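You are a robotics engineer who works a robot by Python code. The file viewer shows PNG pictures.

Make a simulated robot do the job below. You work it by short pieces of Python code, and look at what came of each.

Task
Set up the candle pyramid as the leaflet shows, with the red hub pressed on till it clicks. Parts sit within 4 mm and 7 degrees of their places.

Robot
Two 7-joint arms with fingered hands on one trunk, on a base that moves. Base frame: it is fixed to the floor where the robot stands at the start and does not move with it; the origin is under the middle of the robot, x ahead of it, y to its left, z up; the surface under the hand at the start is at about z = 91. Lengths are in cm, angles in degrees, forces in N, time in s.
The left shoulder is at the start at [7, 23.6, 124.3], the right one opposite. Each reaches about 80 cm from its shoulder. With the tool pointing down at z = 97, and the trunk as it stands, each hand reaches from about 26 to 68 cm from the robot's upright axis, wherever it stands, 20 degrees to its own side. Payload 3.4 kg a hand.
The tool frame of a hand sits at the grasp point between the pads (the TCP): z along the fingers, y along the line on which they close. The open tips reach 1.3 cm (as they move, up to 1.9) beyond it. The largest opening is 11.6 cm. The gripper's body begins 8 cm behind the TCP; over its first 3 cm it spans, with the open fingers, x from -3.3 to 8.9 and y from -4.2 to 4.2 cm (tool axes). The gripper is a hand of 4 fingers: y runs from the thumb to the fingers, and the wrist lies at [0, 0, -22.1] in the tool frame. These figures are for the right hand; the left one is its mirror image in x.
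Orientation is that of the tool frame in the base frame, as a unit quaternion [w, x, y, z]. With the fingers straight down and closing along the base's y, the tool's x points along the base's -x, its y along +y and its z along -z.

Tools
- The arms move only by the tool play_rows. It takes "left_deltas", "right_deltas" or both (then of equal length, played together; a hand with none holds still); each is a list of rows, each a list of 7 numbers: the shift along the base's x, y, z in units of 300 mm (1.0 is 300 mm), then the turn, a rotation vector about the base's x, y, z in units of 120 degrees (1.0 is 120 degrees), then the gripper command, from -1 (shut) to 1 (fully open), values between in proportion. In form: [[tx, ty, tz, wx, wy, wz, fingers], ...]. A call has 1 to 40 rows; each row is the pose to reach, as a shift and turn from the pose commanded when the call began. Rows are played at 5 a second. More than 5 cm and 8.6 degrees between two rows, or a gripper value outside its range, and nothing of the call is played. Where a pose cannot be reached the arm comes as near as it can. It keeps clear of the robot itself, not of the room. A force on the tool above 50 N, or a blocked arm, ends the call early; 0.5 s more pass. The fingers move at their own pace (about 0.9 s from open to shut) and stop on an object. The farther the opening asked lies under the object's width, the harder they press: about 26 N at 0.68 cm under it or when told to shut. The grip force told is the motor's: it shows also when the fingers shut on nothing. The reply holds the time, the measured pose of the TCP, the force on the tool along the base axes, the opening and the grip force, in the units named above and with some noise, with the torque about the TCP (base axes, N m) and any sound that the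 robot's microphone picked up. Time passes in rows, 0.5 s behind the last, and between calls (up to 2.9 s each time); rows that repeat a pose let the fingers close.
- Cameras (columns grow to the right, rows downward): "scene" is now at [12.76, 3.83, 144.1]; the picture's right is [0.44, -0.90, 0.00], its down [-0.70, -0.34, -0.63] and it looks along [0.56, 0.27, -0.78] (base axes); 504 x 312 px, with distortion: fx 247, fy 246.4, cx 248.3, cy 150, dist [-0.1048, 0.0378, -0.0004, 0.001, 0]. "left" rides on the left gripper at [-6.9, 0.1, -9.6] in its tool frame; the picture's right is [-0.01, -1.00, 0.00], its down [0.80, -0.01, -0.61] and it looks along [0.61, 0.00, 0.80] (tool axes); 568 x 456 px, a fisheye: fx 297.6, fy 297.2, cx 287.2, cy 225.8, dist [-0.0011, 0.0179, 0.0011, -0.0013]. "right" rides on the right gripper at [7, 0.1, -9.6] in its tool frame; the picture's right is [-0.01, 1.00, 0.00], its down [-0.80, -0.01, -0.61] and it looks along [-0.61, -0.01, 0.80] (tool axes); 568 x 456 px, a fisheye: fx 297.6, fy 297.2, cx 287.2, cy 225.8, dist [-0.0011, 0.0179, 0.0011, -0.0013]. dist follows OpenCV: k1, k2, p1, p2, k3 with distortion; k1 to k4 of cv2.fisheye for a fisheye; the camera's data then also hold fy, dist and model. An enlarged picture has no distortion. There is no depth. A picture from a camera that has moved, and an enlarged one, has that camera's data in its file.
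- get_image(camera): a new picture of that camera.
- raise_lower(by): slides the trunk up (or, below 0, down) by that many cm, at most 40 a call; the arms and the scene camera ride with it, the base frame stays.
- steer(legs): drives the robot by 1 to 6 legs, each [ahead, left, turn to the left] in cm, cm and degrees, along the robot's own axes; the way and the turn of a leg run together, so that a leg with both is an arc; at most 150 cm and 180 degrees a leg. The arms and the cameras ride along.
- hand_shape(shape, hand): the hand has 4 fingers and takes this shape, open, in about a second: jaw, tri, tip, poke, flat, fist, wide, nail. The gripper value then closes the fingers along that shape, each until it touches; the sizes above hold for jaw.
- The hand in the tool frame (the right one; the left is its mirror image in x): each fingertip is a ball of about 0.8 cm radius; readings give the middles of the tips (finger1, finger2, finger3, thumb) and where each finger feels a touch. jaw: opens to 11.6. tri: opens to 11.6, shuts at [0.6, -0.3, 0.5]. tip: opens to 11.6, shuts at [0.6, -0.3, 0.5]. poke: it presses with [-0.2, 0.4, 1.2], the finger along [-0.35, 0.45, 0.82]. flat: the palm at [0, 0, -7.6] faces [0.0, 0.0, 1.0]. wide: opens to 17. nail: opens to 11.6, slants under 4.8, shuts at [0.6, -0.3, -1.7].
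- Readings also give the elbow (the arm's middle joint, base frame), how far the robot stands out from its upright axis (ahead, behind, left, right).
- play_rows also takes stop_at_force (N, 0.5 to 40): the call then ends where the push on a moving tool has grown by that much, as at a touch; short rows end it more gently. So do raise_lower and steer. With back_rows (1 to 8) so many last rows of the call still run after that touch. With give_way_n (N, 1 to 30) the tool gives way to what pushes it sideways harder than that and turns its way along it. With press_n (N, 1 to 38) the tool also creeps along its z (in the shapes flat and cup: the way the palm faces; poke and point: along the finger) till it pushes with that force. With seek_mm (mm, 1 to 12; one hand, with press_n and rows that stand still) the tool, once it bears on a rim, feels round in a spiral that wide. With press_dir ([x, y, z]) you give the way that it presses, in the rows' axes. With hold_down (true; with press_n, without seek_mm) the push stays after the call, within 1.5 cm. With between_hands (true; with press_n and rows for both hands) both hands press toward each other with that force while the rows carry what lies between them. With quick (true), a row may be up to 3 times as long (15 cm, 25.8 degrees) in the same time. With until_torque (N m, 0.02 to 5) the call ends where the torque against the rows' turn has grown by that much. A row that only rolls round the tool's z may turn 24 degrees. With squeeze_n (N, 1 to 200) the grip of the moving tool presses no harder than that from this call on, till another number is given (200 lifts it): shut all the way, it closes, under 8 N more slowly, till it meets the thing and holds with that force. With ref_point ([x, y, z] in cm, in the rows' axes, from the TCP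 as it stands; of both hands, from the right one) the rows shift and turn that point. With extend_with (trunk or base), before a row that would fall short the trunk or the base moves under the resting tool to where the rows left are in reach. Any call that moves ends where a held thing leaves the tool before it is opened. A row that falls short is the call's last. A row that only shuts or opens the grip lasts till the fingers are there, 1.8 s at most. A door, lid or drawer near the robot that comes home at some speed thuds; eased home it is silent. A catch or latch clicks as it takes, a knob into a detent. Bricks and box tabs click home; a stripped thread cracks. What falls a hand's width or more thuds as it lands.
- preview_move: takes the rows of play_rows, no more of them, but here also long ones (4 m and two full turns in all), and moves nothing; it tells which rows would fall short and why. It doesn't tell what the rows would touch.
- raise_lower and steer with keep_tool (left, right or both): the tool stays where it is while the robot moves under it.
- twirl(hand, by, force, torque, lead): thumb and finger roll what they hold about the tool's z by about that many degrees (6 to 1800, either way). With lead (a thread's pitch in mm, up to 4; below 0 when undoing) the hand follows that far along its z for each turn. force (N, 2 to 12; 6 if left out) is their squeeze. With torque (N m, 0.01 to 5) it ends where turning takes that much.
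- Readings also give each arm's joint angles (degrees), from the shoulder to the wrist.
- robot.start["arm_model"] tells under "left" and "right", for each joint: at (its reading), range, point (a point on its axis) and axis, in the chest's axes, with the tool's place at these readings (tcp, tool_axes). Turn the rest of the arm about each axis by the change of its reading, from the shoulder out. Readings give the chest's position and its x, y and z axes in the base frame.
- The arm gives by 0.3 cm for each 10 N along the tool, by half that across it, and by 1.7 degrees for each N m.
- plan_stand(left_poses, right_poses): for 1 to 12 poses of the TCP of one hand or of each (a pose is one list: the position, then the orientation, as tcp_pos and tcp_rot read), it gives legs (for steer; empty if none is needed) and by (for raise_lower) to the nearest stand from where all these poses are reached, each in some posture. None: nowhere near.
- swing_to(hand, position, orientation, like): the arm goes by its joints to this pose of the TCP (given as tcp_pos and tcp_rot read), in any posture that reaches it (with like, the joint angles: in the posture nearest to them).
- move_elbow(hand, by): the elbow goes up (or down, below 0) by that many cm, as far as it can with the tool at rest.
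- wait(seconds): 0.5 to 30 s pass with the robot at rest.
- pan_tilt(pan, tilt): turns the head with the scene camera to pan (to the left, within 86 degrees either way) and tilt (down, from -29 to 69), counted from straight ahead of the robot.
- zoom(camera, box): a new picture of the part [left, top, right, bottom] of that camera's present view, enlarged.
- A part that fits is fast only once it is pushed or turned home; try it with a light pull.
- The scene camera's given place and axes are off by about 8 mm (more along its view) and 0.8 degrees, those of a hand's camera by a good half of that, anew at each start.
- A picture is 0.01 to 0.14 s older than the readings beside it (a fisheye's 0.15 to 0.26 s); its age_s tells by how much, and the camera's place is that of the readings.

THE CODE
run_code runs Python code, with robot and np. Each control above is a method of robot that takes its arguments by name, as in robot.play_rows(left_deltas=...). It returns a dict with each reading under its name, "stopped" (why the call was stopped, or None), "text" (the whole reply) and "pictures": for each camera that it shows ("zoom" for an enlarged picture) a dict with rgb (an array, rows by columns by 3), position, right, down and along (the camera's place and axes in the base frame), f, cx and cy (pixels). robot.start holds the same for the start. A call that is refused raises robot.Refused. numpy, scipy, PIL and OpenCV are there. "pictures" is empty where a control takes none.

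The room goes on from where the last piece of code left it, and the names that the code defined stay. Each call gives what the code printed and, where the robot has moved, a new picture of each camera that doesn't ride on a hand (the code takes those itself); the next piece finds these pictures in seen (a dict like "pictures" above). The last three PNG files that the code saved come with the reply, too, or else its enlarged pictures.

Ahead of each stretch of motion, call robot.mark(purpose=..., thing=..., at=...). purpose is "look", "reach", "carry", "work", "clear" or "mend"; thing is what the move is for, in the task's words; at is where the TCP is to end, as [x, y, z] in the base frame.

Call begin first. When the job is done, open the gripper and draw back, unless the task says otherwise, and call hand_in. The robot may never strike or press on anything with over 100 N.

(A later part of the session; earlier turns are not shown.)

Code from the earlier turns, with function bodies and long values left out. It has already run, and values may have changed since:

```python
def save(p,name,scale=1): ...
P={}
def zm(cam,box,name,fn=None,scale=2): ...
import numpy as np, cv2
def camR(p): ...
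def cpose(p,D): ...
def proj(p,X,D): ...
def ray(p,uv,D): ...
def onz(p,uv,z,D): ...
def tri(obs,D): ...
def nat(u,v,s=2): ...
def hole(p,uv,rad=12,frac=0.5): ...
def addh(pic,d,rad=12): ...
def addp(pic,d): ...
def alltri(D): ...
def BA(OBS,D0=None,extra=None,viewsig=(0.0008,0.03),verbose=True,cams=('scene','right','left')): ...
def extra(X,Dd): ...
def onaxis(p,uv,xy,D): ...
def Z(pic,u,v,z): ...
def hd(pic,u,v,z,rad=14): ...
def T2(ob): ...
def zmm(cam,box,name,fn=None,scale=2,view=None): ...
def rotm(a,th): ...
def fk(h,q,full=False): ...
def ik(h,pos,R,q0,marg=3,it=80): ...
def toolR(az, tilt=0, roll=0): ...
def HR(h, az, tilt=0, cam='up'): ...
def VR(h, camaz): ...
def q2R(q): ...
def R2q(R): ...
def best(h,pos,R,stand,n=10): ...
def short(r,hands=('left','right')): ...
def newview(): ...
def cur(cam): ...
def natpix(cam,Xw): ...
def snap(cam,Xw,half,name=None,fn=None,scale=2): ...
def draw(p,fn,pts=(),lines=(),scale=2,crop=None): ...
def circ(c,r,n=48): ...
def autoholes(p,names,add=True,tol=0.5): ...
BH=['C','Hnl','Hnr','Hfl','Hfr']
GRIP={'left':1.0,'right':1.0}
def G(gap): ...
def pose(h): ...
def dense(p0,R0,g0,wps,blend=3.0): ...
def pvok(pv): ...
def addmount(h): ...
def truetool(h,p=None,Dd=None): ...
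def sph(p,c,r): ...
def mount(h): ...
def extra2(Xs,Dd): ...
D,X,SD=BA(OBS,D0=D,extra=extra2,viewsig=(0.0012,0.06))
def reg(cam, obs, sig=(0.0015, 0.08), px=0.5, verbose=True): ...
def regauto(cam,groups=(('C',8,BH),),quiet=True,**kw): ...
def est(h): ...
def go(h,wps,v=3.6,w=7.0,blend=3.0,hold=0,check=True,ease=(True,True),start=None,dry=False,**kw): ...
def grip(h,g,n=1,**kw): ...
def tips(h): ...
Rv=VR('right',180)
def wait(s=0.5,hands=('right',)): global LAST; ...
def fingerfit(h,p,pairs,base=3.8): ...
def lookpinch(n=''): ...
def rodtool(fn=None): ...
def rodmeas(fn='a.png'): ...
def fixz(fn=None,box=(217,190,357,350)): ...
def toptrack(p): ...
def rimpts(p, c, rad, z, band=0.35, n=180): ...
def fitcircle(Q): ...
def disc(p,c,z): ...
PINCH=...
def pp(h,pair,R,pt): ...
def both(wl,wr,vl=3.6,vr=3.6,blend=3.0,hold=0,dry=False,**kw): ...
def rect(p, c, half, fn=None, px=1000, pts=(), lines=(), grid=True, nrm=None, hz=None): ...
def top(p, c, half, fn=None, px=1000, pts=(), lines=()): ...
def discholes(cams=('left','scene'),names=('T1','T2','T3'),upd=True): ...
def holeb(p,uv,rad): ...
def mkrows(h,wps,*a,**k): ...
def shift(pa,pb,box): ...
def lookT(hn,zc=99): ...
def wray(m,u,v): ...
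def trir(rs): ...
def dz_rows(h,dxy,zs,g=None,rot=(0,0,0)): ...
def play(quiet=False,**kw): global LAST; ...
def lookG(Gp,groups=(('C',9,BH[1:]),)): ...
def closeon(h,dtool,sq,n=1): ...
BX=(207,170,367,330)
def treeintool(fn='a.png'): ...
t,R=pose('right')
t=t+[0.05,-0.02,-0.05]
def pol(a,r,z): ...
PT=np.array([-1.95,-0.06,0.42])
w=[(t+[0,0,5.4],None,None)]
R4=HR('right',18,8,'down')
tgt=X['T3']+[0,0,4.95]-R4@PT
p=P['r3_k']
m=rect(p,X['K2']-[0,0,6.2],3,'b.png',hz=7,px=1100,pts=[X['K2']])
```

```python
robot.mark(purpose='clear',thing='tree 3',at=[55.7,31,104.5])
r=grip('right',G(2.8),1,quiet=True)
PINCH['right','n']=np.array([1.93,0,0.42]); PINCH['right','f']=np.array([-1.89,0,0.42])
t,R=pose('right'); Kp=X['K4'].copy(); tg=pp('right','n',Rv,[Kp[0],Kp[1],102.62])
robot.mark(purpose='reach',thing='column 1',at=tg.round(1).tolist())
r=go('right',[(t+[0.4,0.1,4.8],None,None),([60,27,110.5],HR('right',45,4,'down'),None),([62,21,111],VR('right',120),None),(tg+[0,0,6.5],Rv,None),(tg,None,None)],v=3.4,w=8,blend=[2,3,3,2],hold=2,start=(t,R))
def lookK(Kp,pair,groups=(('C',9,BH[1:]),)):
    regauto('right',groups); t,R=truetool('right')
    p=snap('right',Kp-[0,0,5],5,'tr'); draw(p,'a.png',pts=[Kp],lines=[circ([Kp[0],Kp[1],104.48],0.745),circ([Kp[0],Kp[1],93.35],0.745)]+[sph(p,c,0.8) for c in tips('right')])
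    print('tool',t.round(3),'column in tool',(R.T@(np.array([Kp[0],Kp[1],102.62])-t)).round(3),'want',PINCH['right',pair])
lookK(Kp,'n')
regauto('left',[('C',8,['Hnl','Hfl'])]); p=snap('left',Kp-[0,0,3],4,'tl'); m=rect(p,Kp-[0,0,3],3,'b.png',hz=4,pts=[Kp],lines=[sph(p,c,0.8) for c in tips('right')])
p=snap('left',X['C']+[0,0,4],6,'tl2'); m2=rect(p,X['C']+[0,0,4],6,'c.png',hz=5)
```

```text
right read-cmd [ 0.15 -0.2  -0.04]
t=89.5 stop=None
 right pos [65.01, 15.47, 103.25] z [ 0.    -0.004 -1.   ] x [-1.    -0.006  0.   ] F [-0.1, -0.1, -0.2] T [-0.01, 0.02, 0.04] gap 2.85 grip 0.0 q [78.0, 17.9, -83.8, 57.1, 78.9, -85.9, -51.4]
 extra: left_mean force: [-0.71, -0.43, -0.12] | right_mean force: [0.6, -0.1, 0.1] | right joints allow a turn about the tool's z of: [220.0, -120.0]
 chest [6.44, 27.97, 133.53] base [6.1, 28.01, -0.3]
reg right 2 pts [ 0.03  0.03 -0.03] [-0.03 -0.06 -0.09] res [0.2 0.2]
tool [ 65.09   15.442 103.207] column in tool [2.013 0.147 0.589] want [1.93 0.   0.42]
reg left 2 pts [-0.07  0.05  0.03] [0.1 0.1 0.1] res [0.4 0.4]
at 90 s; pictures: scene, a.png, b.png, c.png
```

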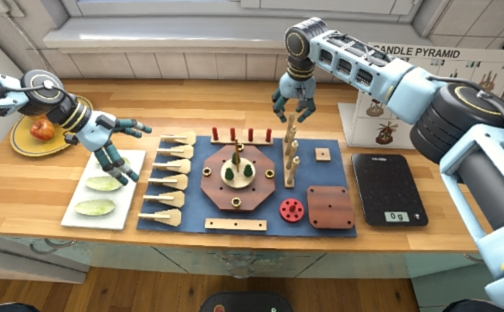

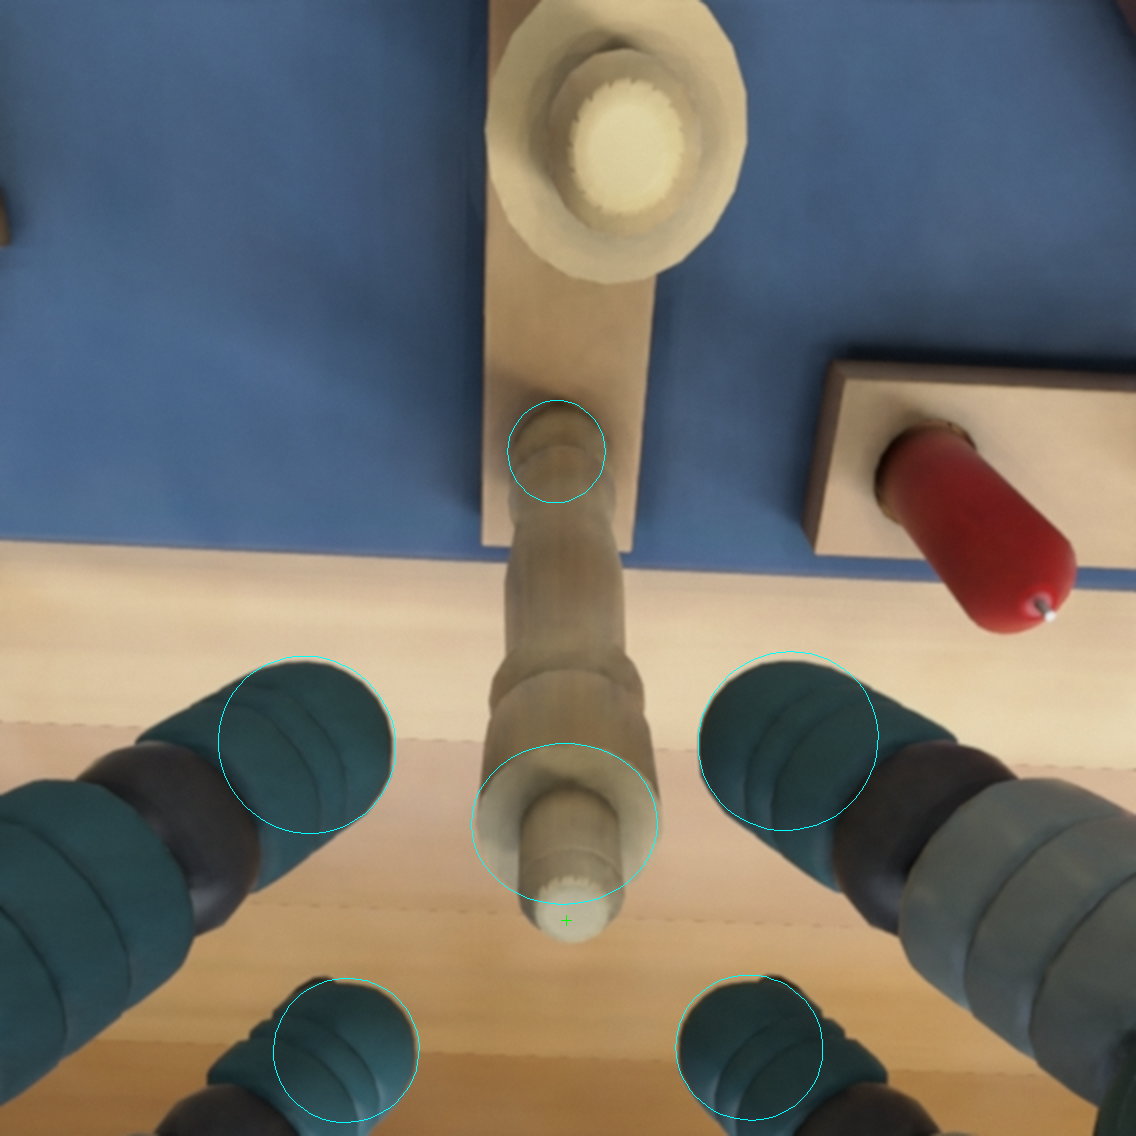

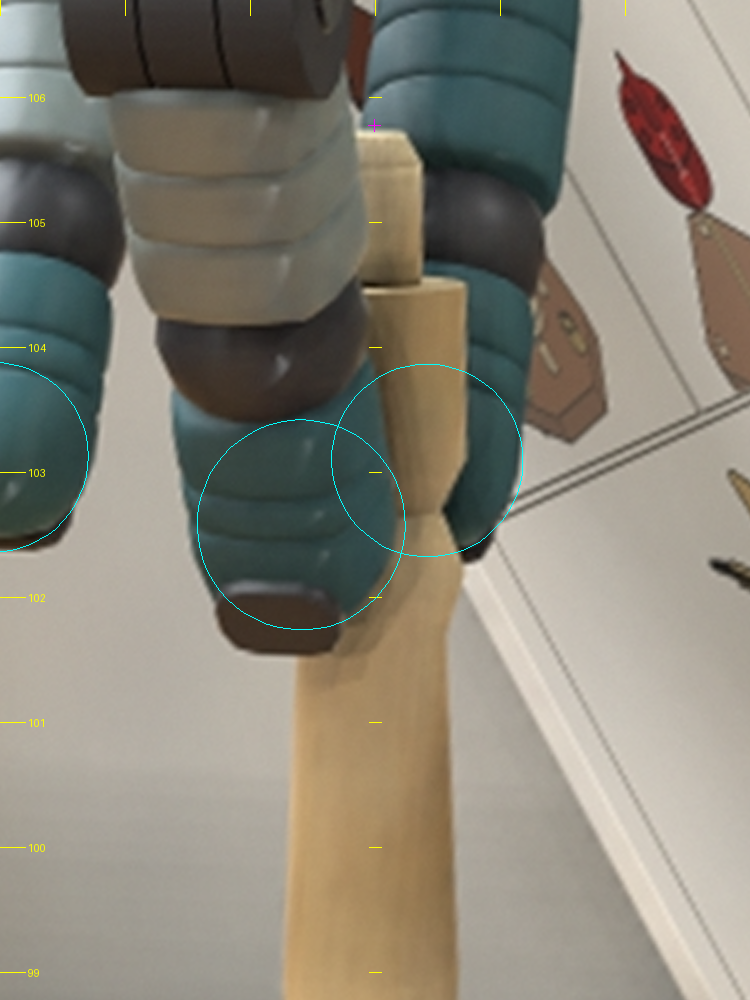

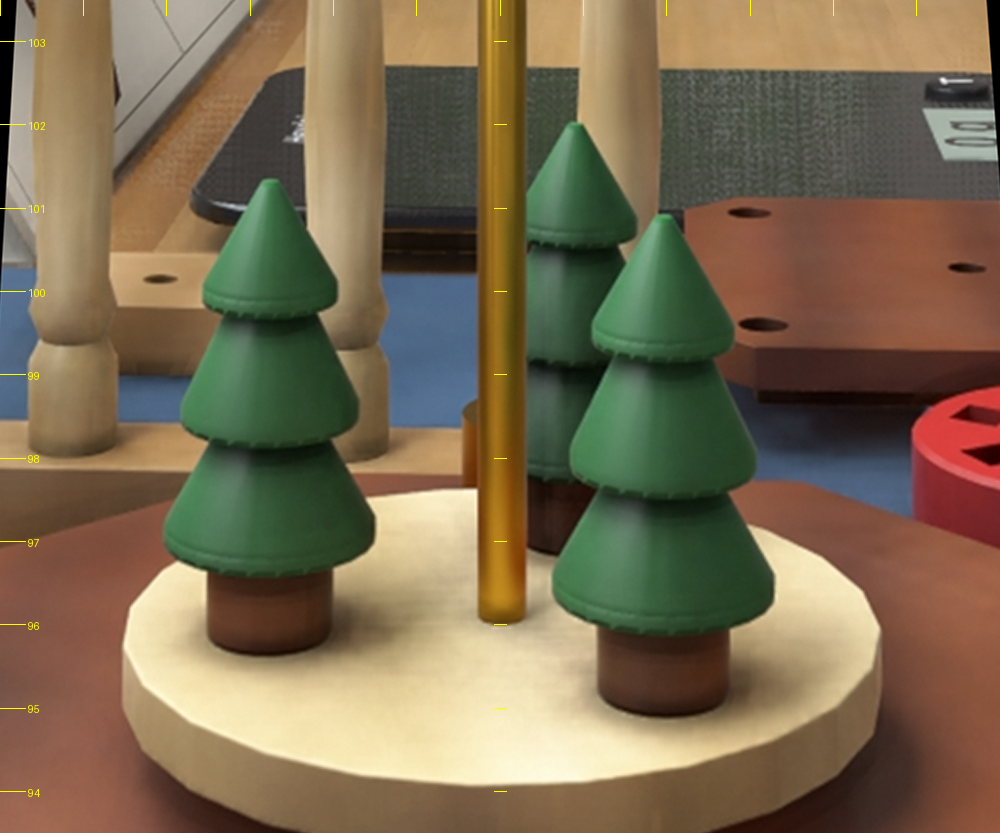

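```python
def nudge(h,d,n=2):
    return play(**{h+'_deltas':[[*(np.array(d)/30),0,0,0,GRIP[h]]]*n})
r=nudge('right',(-0.10,0.10,-0.13)); lookK(Kp,'n')
regauto('left',[('C',8,['Hnl','Hfl'])]); p=snap('left',Kp-[0,0,3],4,'tl'); m=rect(p,Kp-[0,0,3],3,'b.png',hz=4,pts=[Kp],lines=[sph(p,c,0.8) for c in tips('right')])
```

```text
right read-cmd [ 0.27 -0.19 -0.18]
t=90.1 stop=None
 right pos [65.03, 15.58, 102.98] z [ 0.002 -0.004 -1.   ] x [-1.    -0.006 -0.002] F [-0.3, -0.6, 0.1] T [-0.03, -0.03, 0.01] gap 2.85 grip 0.0 q [77.8, 18.1, -83.8, 57.6, 78.8, -85.8, -51.0]
 extra: right joints allow a turn about the tool's z of: [220.0, -120.0]
 chest [6.45, 27.98, 133.53] base [6.1, 28.01, -0.3]
reg right 2 pts [-0.04  0.06 -0.  ] [-0.05  0.17  0.01] res [0.5 0.7]
tool [ 65.014  15.545 103.135] column in tool [1.939 0.04  0.51 ] want [1.93 0.   0.42]
reg left 2 pts [-0.07  0.05  0.03] [0.1  0.11 0.11] res [0.4 0.4]
at 90 s; pictures: scene, a.png, b.png
```

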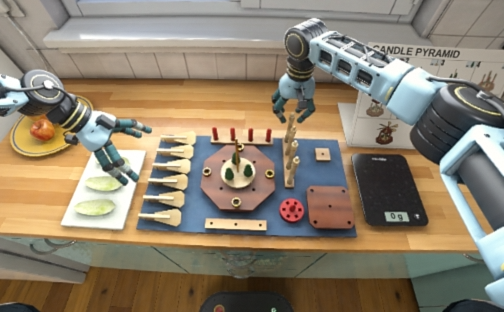

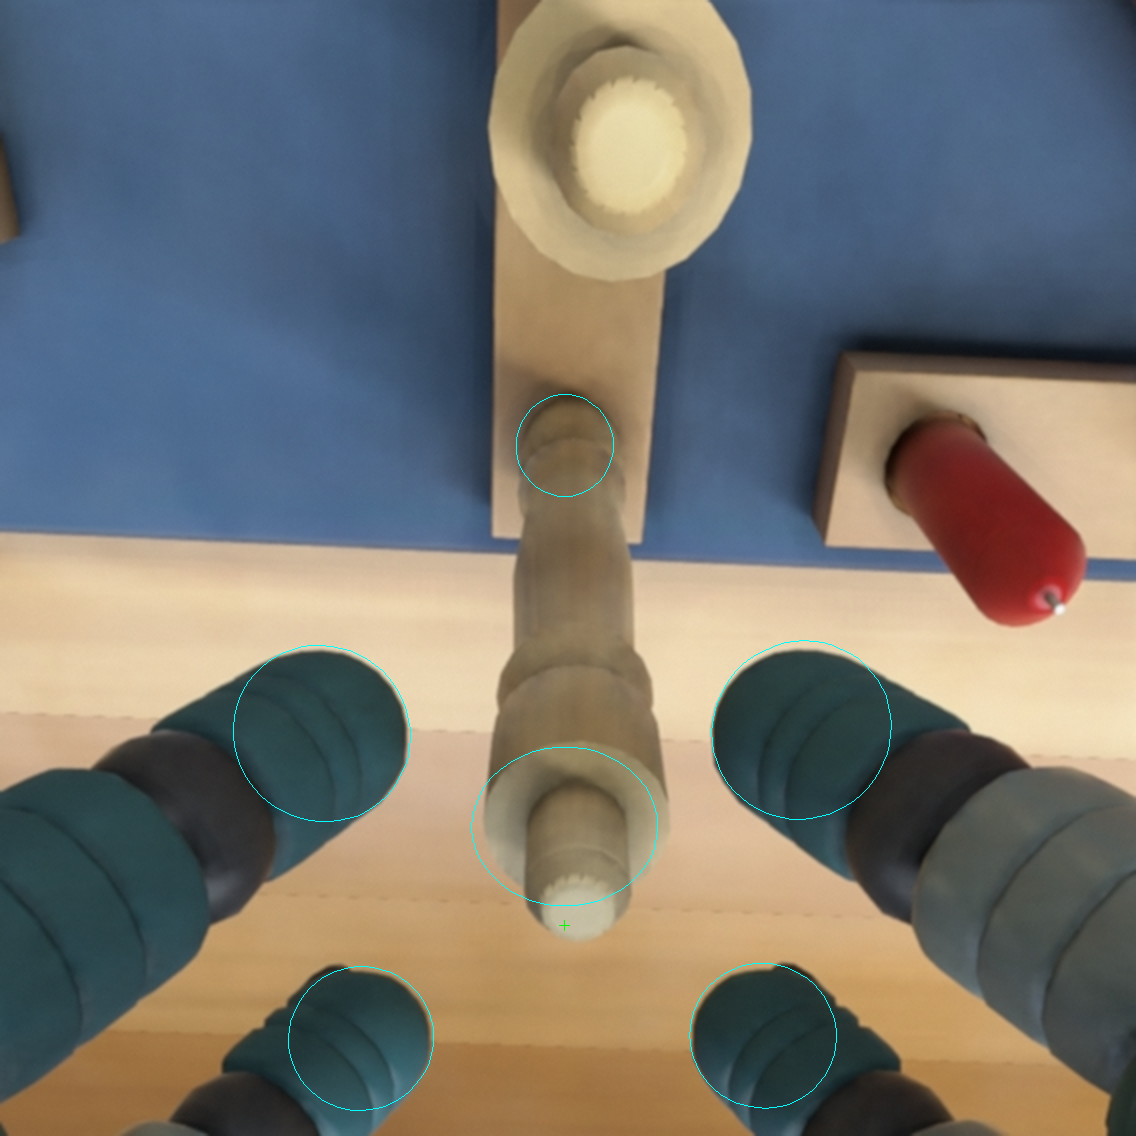

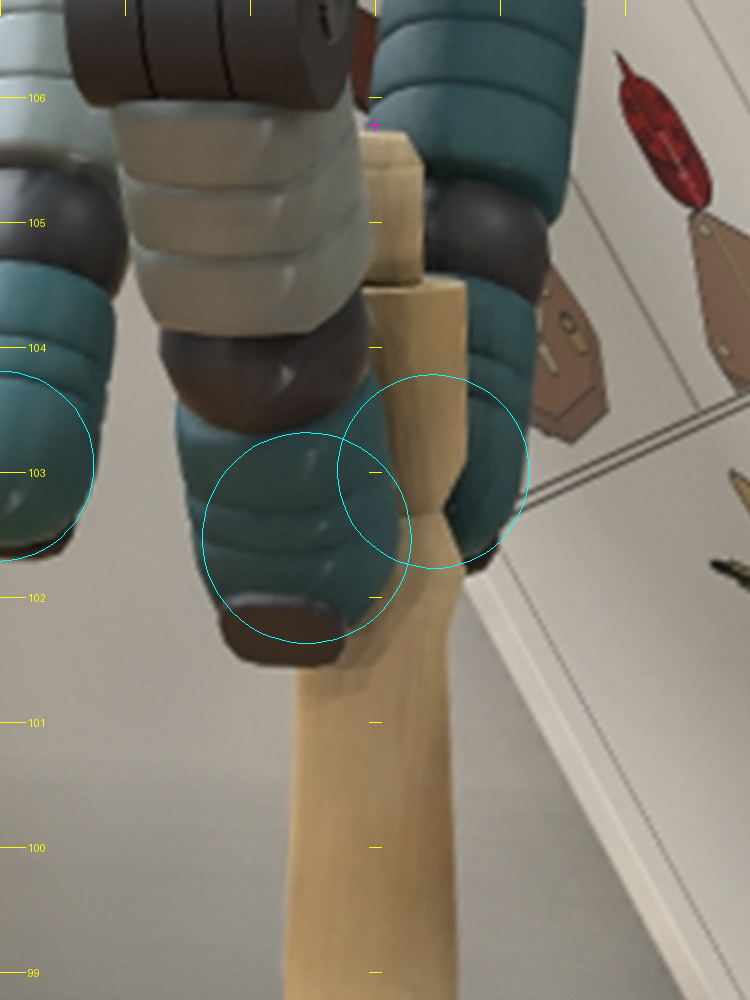

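```python
def lookK(Kp,pair,groups=(('C',9,BH[1:]),)):
    regauto('right',groups); t,R=truetool('right')
    p=snap('right',Kp-[0,0,5],5,'tr'); draw(p,'a.png',pts=[Kp],lines=[circ([Kp[0],Kp[1],104.48],0.745),circ([Kp[0],Kp[1],93.35],0.745)]+[sph(p,c,0.8) for c in tips('right')])
    print('tool',t.round(3),'column in tool',(R.T@(np.array([Kp[0],Kp[1],102.62])-t)).round(3),'want',PINCH['right',pair])
    regauto('left',[('C',8,['Hnl','Hfl'])]); p=snap('left',Kp-[0,0,3],4,'tl'); return rect(p,Kp-[0,0,3],3,'b.png',hz=4,pts=[Kp],lines=[sph(p,c,0.8) for c in tips('right')])
r=wait(0.5); m=lookK(Kp,'n')
```

```text
t=90.6 stop=None
 right pos [65.02, 15.58, 102.97] z [ 0.    -0.004 -1.   ] x [-1.    -0.006  0.   ] F [-0.2, -0.5, 0.0] T [-0.01, -0.02, 0.0] gap 2.85 grip 0.1 q [77.8, 18.1, -83.8, 57.6, 78.8, -85.8, -51.0]
 extra: left_mean force: [0.3, -0.49, -0.15] | right_mean force: [0.31, 0.43, -0.06]
 chest [6.45, 27.97, 133.53] base [6.1, 28.01, -0.3]
reg right 2 pts [-0.02  0.04 -0.02] [-0.05  0.06  0.  ] res [0.3 0.5]
tool [ 64.916  15.547 103.056] column in tool [1.841 0.039 0.433] want [1.93 0.   0.42]
reg left 2 pts [-0.07  0.05  0.03] [0.08 0.11 0.1 ] res [0.4 0.4]
at 91 s; pictures: scene, a.png, b.png
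```

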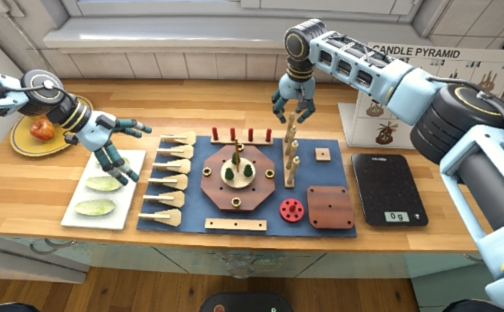

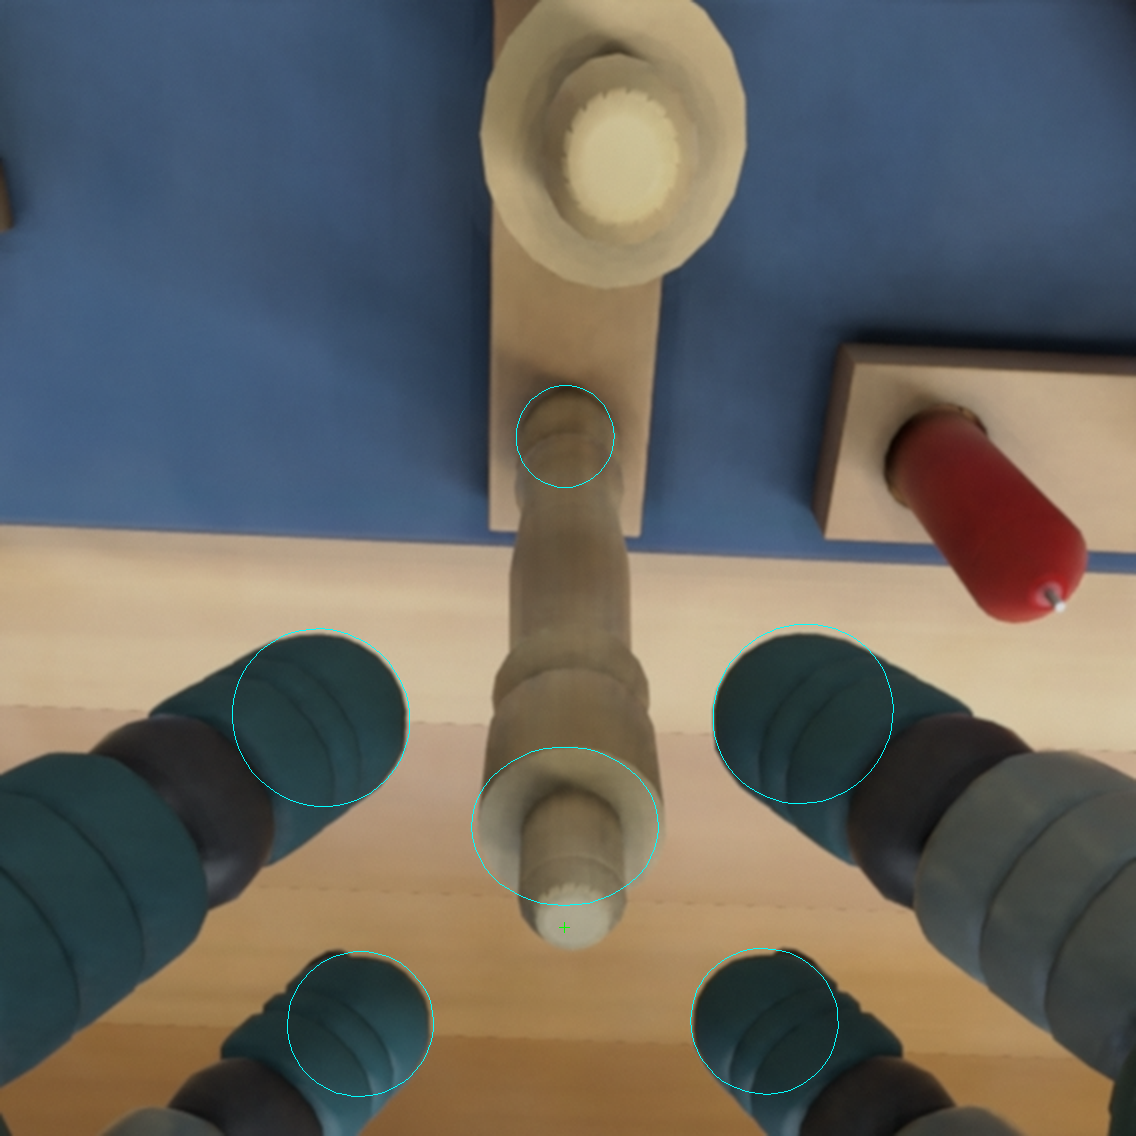

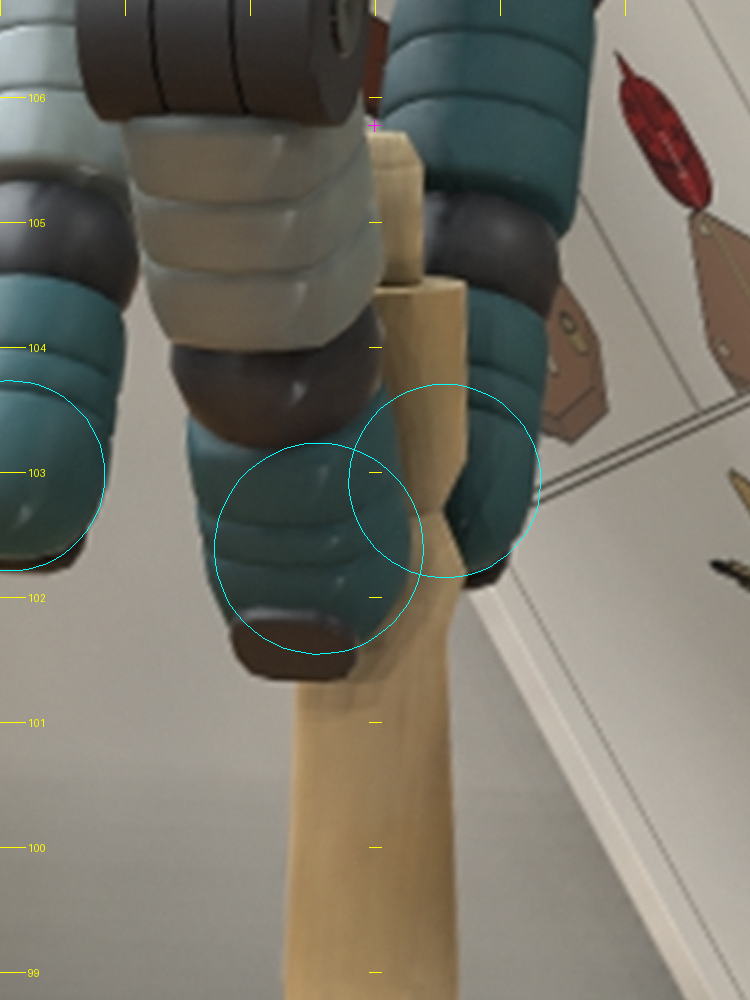

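```python
import inspect
m=lookK(X['K4'],'n')
print(pose('right')[0].round(3), est('right')[0].round(3))
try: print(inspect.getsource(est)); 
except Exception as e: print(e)
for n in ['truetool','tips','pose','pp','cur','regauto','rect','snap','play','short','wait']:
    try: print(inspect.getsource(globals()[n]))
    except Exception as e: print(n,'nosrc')
```

```text
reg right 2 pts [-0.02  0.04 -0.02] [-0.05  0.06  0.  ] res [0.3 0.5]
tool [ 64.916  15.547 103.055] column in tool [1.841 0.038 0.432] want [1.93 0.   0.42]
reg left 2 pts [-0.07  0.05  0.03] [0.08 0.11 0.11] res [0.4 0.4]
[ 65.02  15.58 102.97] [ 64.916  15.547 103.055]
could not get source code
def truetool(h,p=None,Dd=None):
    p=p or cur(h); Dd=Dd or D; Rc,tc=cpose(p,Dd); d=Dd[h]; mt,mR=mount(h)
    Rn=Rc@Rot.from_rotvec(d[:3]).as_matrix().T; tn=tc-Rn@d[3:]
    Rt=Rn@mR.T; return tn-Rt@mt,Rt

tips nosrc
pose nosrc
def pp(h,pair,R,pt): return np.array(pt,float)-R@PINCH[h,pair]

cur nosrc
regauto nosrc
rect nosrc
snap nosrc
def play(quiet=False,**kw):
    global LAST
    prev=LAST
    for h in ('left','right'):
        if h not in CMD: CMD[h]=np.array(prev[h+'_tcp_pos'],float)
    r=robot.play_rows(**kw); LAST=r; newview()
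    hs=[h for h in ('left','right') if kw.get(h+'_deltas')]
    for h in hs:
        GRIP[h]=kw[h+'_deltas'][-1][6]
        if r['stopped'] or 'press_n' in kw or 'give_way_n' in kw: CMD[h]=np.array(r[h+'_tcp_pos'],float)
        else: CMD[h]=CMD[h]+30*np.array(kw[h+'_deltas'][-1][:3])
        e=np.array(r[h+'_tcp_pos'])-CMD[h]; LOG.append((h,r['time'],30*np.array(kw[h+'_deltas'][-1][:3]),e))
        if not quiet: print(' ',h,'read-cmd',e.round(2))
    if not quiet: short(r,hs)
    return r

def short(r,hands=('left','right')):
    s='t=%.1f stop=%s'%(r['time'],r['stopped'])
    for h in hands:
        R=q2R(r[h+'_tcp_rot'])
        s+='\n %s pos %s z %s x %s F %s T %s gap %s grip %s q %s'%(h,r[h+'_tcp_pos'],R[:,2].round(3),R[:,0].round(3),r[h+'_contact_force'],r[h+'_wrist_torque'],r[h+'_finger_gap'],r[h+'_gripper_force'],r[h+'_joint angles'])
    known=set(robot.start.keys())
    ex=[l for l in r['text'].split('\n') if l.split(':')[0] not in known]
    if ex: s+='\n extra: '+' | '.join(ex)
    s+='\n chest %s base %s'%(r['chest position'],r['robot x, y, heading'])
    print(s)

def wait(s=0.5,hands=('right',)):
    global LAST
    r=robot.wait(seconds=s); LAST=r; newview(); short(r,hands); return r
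at 91 s; pictures: a.png, b.png
```

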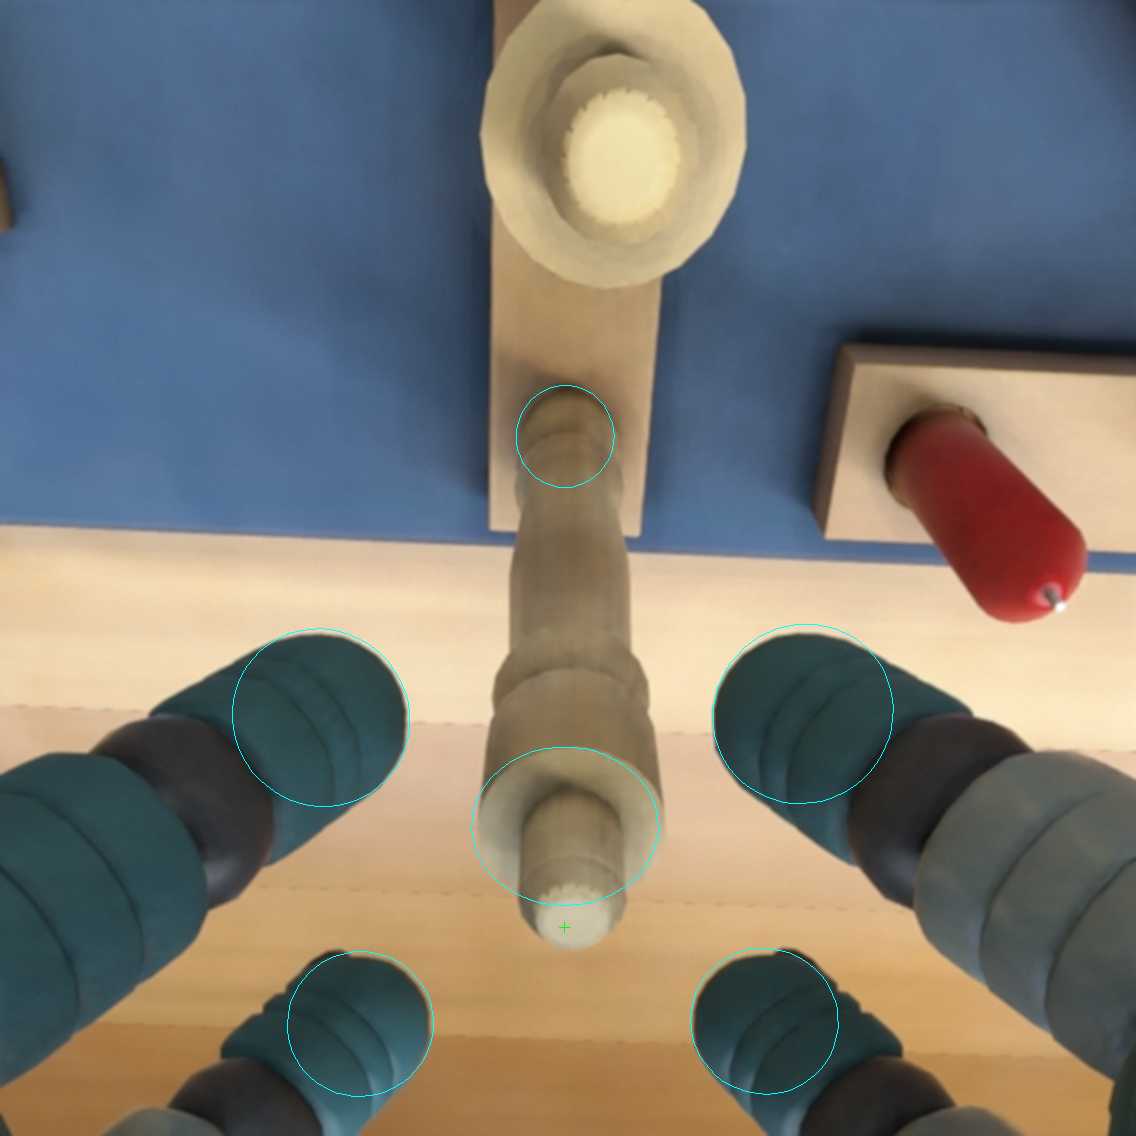

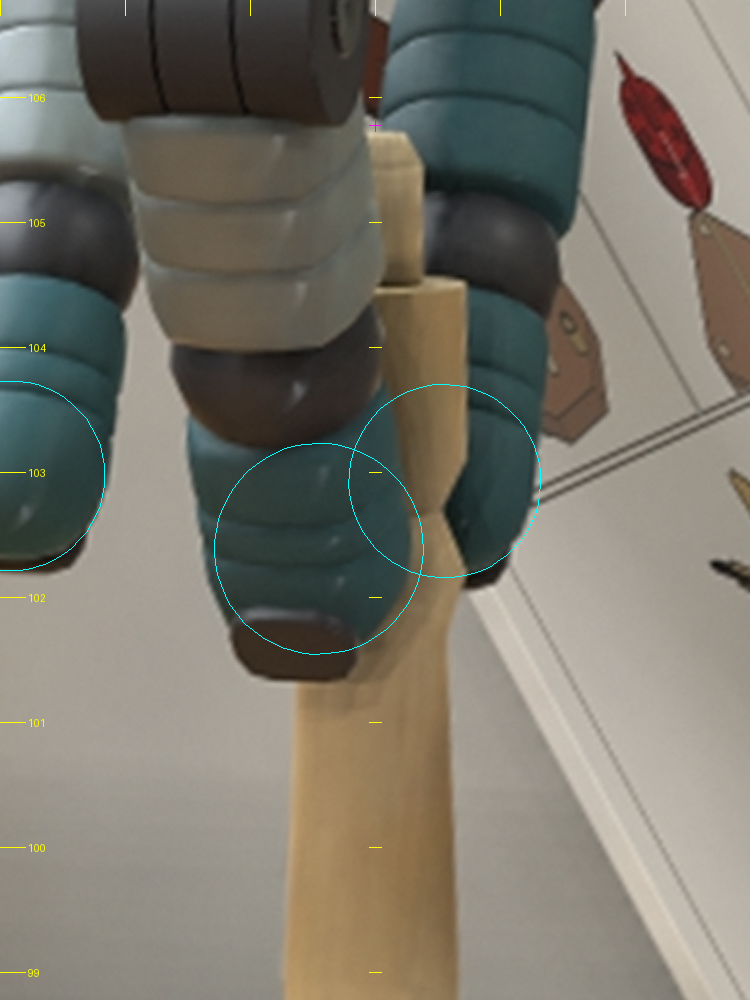

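```python
robot.mark(purpose="reach", thing="column", at=[65.0,15.6,103.0])
r=closeon('right',(0,0,0),2.5)
print([l for l in r['text'].split('\n') if 'touch' in l])
```

```text
right read-cmd [ 0.26 -0.18 -0.19]
t=92.0 stop=None
 right pos [65.02, 15.59, 102.97] z [ 0.    -0.004 -1.   ] x [-1.    -0.006  0.   ] F [0.1, -1.0, 0.3] T [-0.02, 0.0, -0.01] gap 0.65 grip 2.5 q [77.8, 18.1, -83.8, 57.6, 78.8, -85.8, -51.0]
 extra: left_mean force: [0.27, 0.01, -0.09] | right_mean force: [-0.19, 0.08, 0.21] | right_touch: [[1.78, 0.76, 0.49], -, -, [1.83, -0.75, 0.51]] | right joints allow a turn about the tool's z of: [220.0, -120.0]
 chest [6.45, 27.97, 133.53] base [6.1, 28.01, -0.3]
[[1.85, 1.52, 0.41], [-1.86, 0.66, 0.53], [-1.92, -0.74, 0.58], [1.91, -1.44, 0.53]]
['right_touch: [[1.78, 0.76, 0.49], -, -, [1.83, -0.75, 0.51]]']
at 92 s; pictures: scene
```

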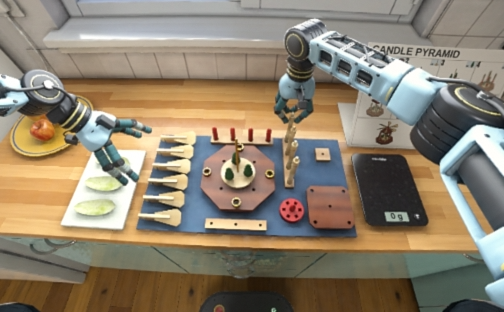

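```python
r=robot.get_image(camera='right')
print(r['text'])
```

```text
taken
at 92 s; pictures: none, as the robot has not moved
```

```python
newview()
m=lookK(X['K4'],'n')
```

```text
reg right 2 pts [-0.02  0.04 -0.01] [-0.05  0.07  0.  ] res [0.4 0.5]
tool [ 64.919  15.551 103.061] column in tool [1.843 0.035 0.438] want [1.93 0.   0.42]
reg left 2 pts [-0.07  0.05  0.03] [0.09 0.11 0.1 ] res [0.4 0.4]
at 92 s; pictures: a.png, b.png
```

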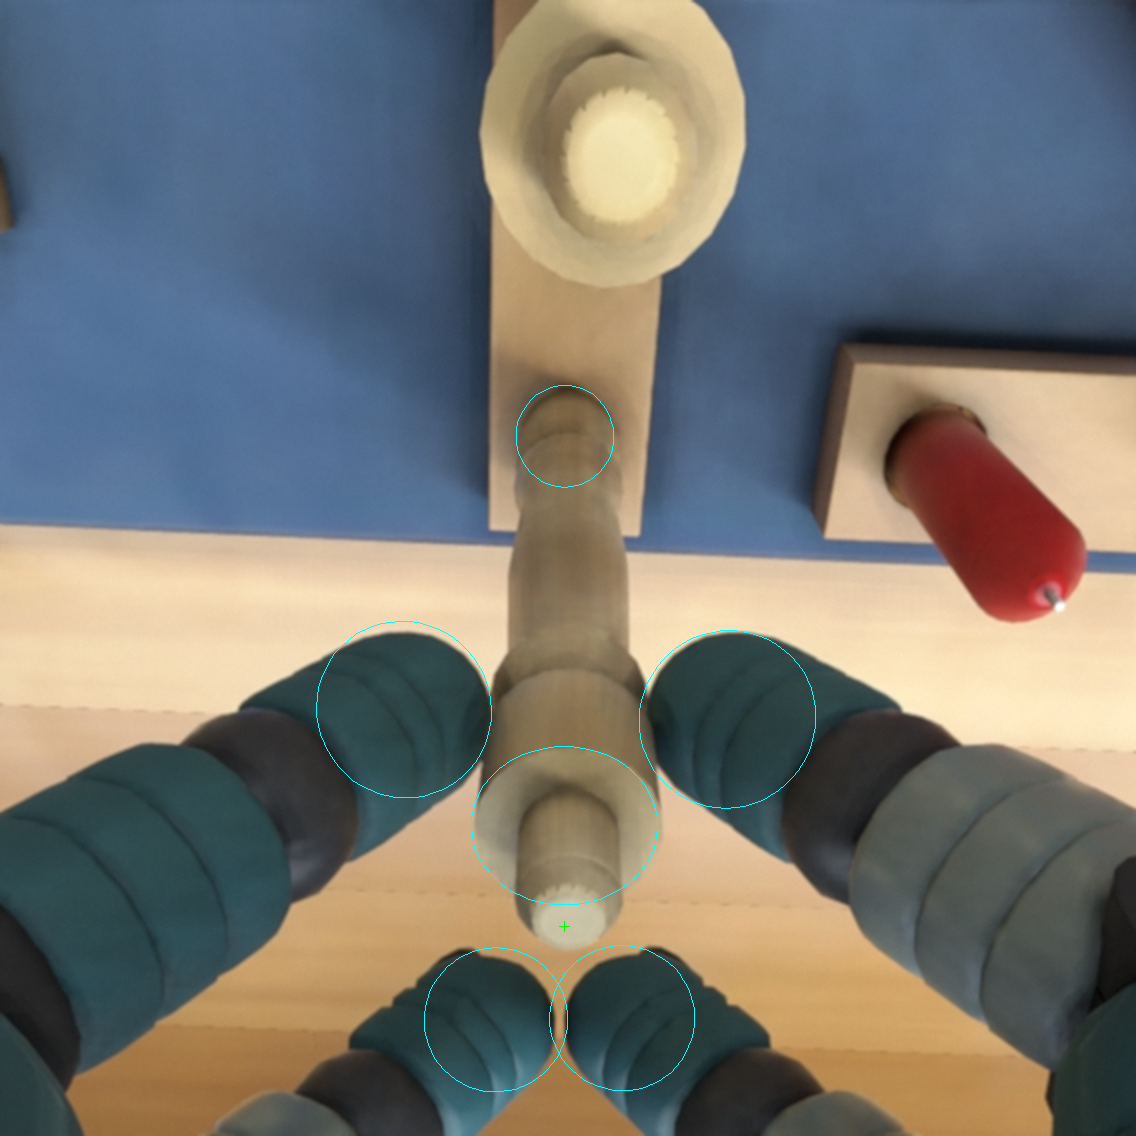

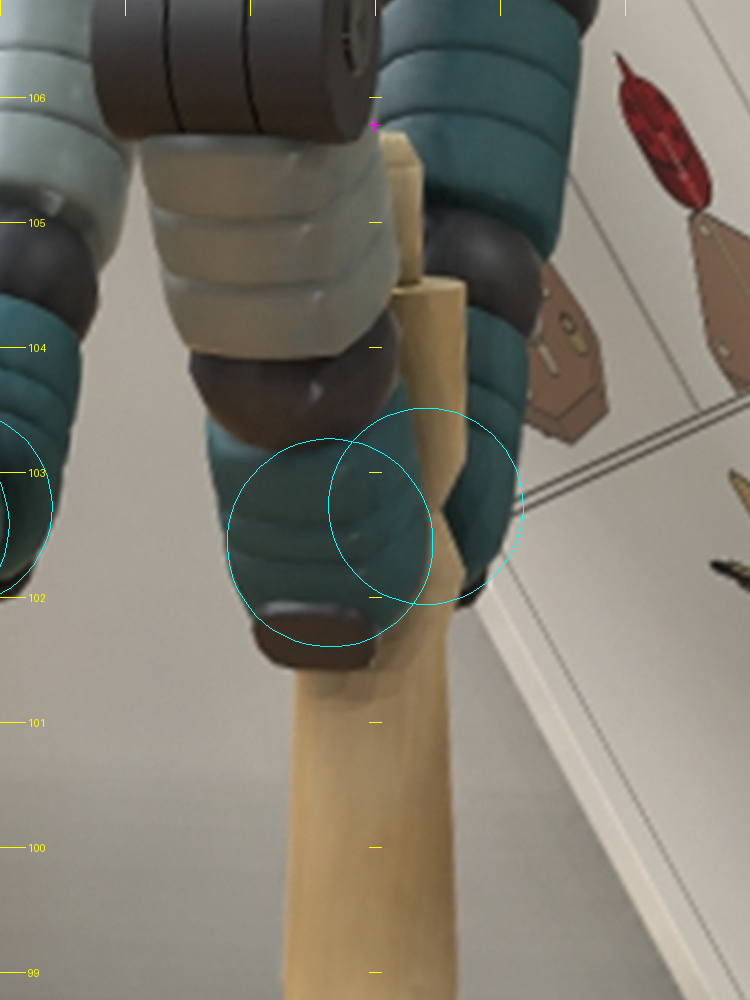

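```python
p0=pose('right')[0]; d=X['Hfr']-X['K4']; d[2]=0
tg=p0+d+[0,0,2.85]
robot.mark(purpose="carry", thing="column", at=(p0+d+[0,0,1.15]).round(1).tolist())
r=go('right',[(p0+[0,0,3.5],Rv,-1),(tg+[0,0,0.6],Rv,-1),(tg,Rv,-1)],v=2.6,blend=1.2,hold=2)
def lookC(hn):
    regauto('left',[('C',8,['Hnl','Hfl'])]); regauto('scene',[('C',8,BH[1:])])
    c=np.array([X[hn][0],X[hn][1],96.0]); ax=[[X[hn],X[hn]+[0,0,12]]]
    p=snap('left',c,4,'tl'); ml=rect(p,c,2.0,'a.png',hz=2.5,pts=[X[hn]],lines=ax)
    p=snap('scene',c+[0,0,1],4,'ts'); ms=rect(p,c+[0,0,1],3,'b.png',hz=4,pts=[X[hn]],lines=ax)
    p=snap('right',c,4,'tr'); mr=rect(p,c,2.5,'c.png',hz=4,pts=[X[hn]],lines=ax)
    return ml,ms,mr
m=lookC('Hfr')
```

```text
right read-cmd [ 0.19 -0.16 -0.1 ]
t=94.5 stop=None
 right pos [57.13, 25.62, 105.82] z [-0.004  0.004 -1.   ] x [-1.     0.004  0.004] F [1.0, -0.3, 0.3] T [0.04, -0.01, 0.0] gap 0.59 grip 2.1 q [80.0, 14.7, -85.9, 76.5, 80.4, -89.0, -28.3]
 extra: left_mean force: [0.3, -0.25, 0.32] | right_mean force: [-0.01, 0.04, -0.4] | right_touch: [[1.78, 0.8, 0.38], -, -, [1.9, -0.71, 0.48]] | right joints allow a turn about the tool's z of: [200.0, -140.0]
 chest [6.43, 28.01, 133.52] base [6.1, 28.01, -0.3]
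reg left 2 pts [-0.07  0.06  0.03] [0.1  0.11 0.13] res [0.5 0.4]
reg scene 3 pts [ 0.03 -0.    0.01] [-0.01 -0.02  0.01] res [0.1 0.1 0.1]
at 94 s; pictures: scene, a.png, b.png, c.png
```

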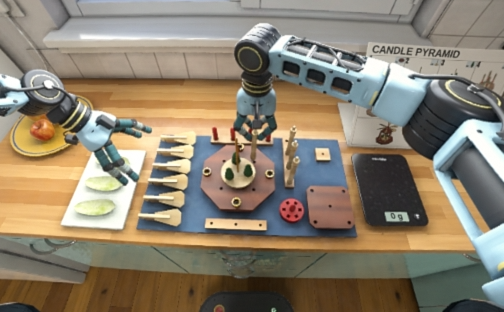

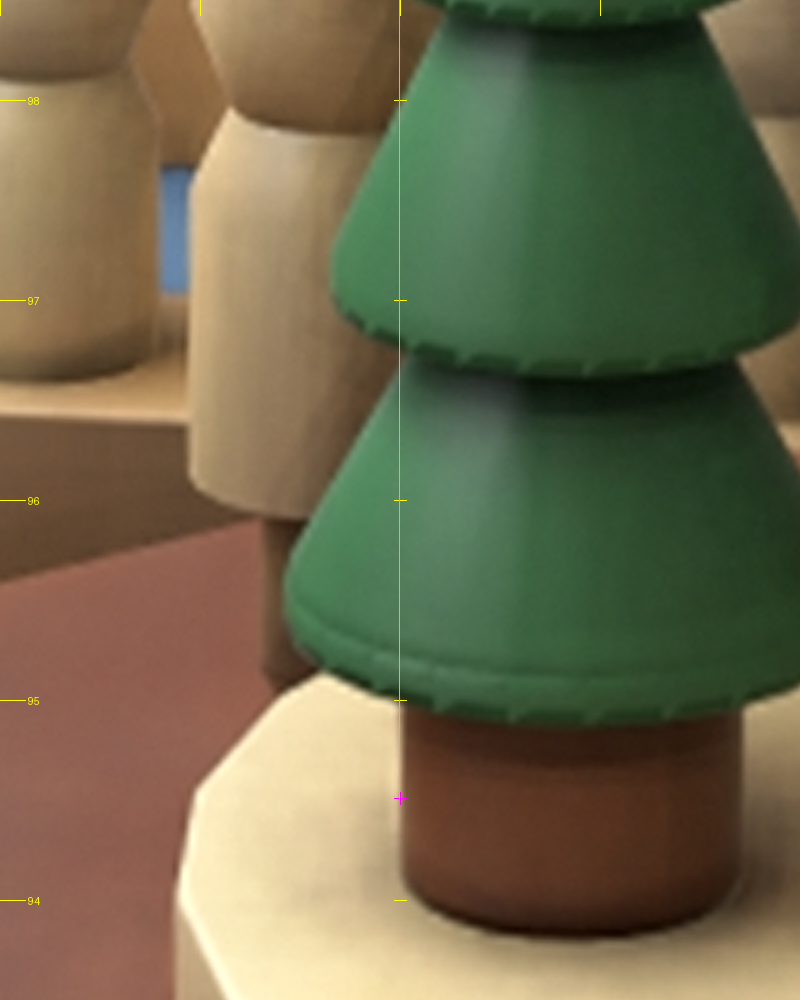

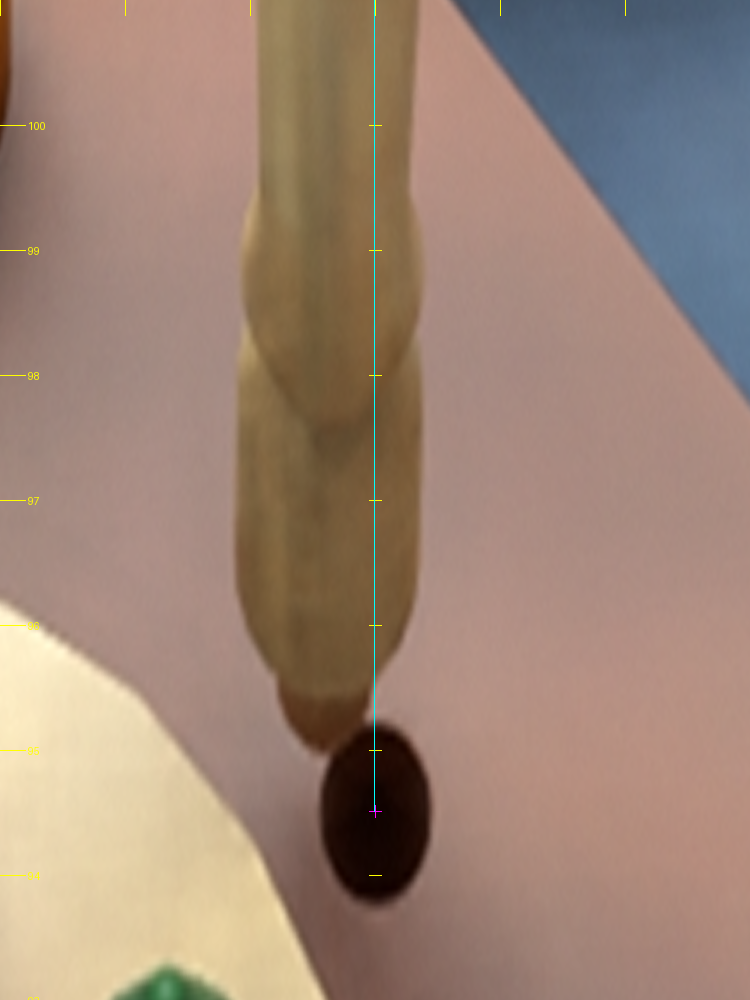

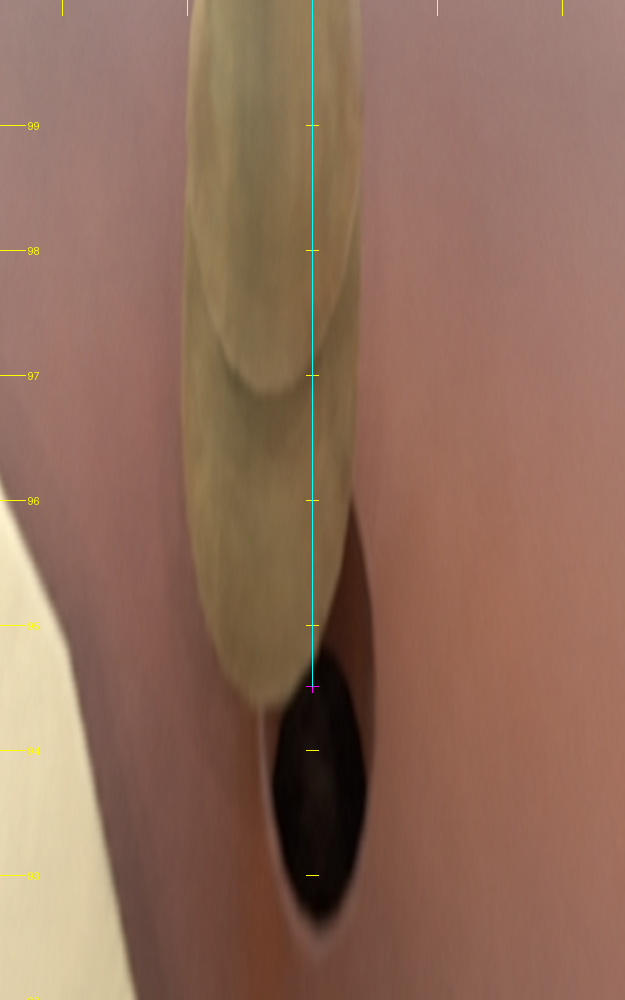

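```python
r=play(right_deltas=dz_rows('right',(-0.25,-0.36),[-0.25,-0.25,-0.25]))
m=lookC('Hfr')
```

```text
right read-cmd [ 0.07 -0.22 -0.13]
t=95.1 stop=None
 right pos [56.76, 25.2, 105.54] z [-0.004  0.004 -1.   ] x [-1.     0.004  0.004] F [-0.7, 0.1, 0.2] T [0.0, 0.0, 0.03] gap 0.59 grip 1.9 q [79.7, 15.8, -86.0, 77.9, 80.1, -88.7, -27.9]
 extra: left_mean force: [0.17, 0.12, -0.29] | right_mean force: [0.01, -0.14, 0.03] | right_touch: [[1.82, 0.84, 0.4], -, -, [1.83, -0.7, 0.49]] | right joints allow a turn about the tool's z of: [200.0, -140.0]
 chest [6.42, 27.97, 133.53] base [6.1, 28.01, -0.3]
reg left 2 pts [-0.07  0.05  0.03] [0.09 0.11 0.1 ] res [0.4 0.3]
reg scene 3 pts [ 0.03 -0.01  0.01] [-0.01 -0.02  0.01] res [0.1 0.1 0.1]
at 95 s; pictures: scene, a.png, b.png, c.png
```

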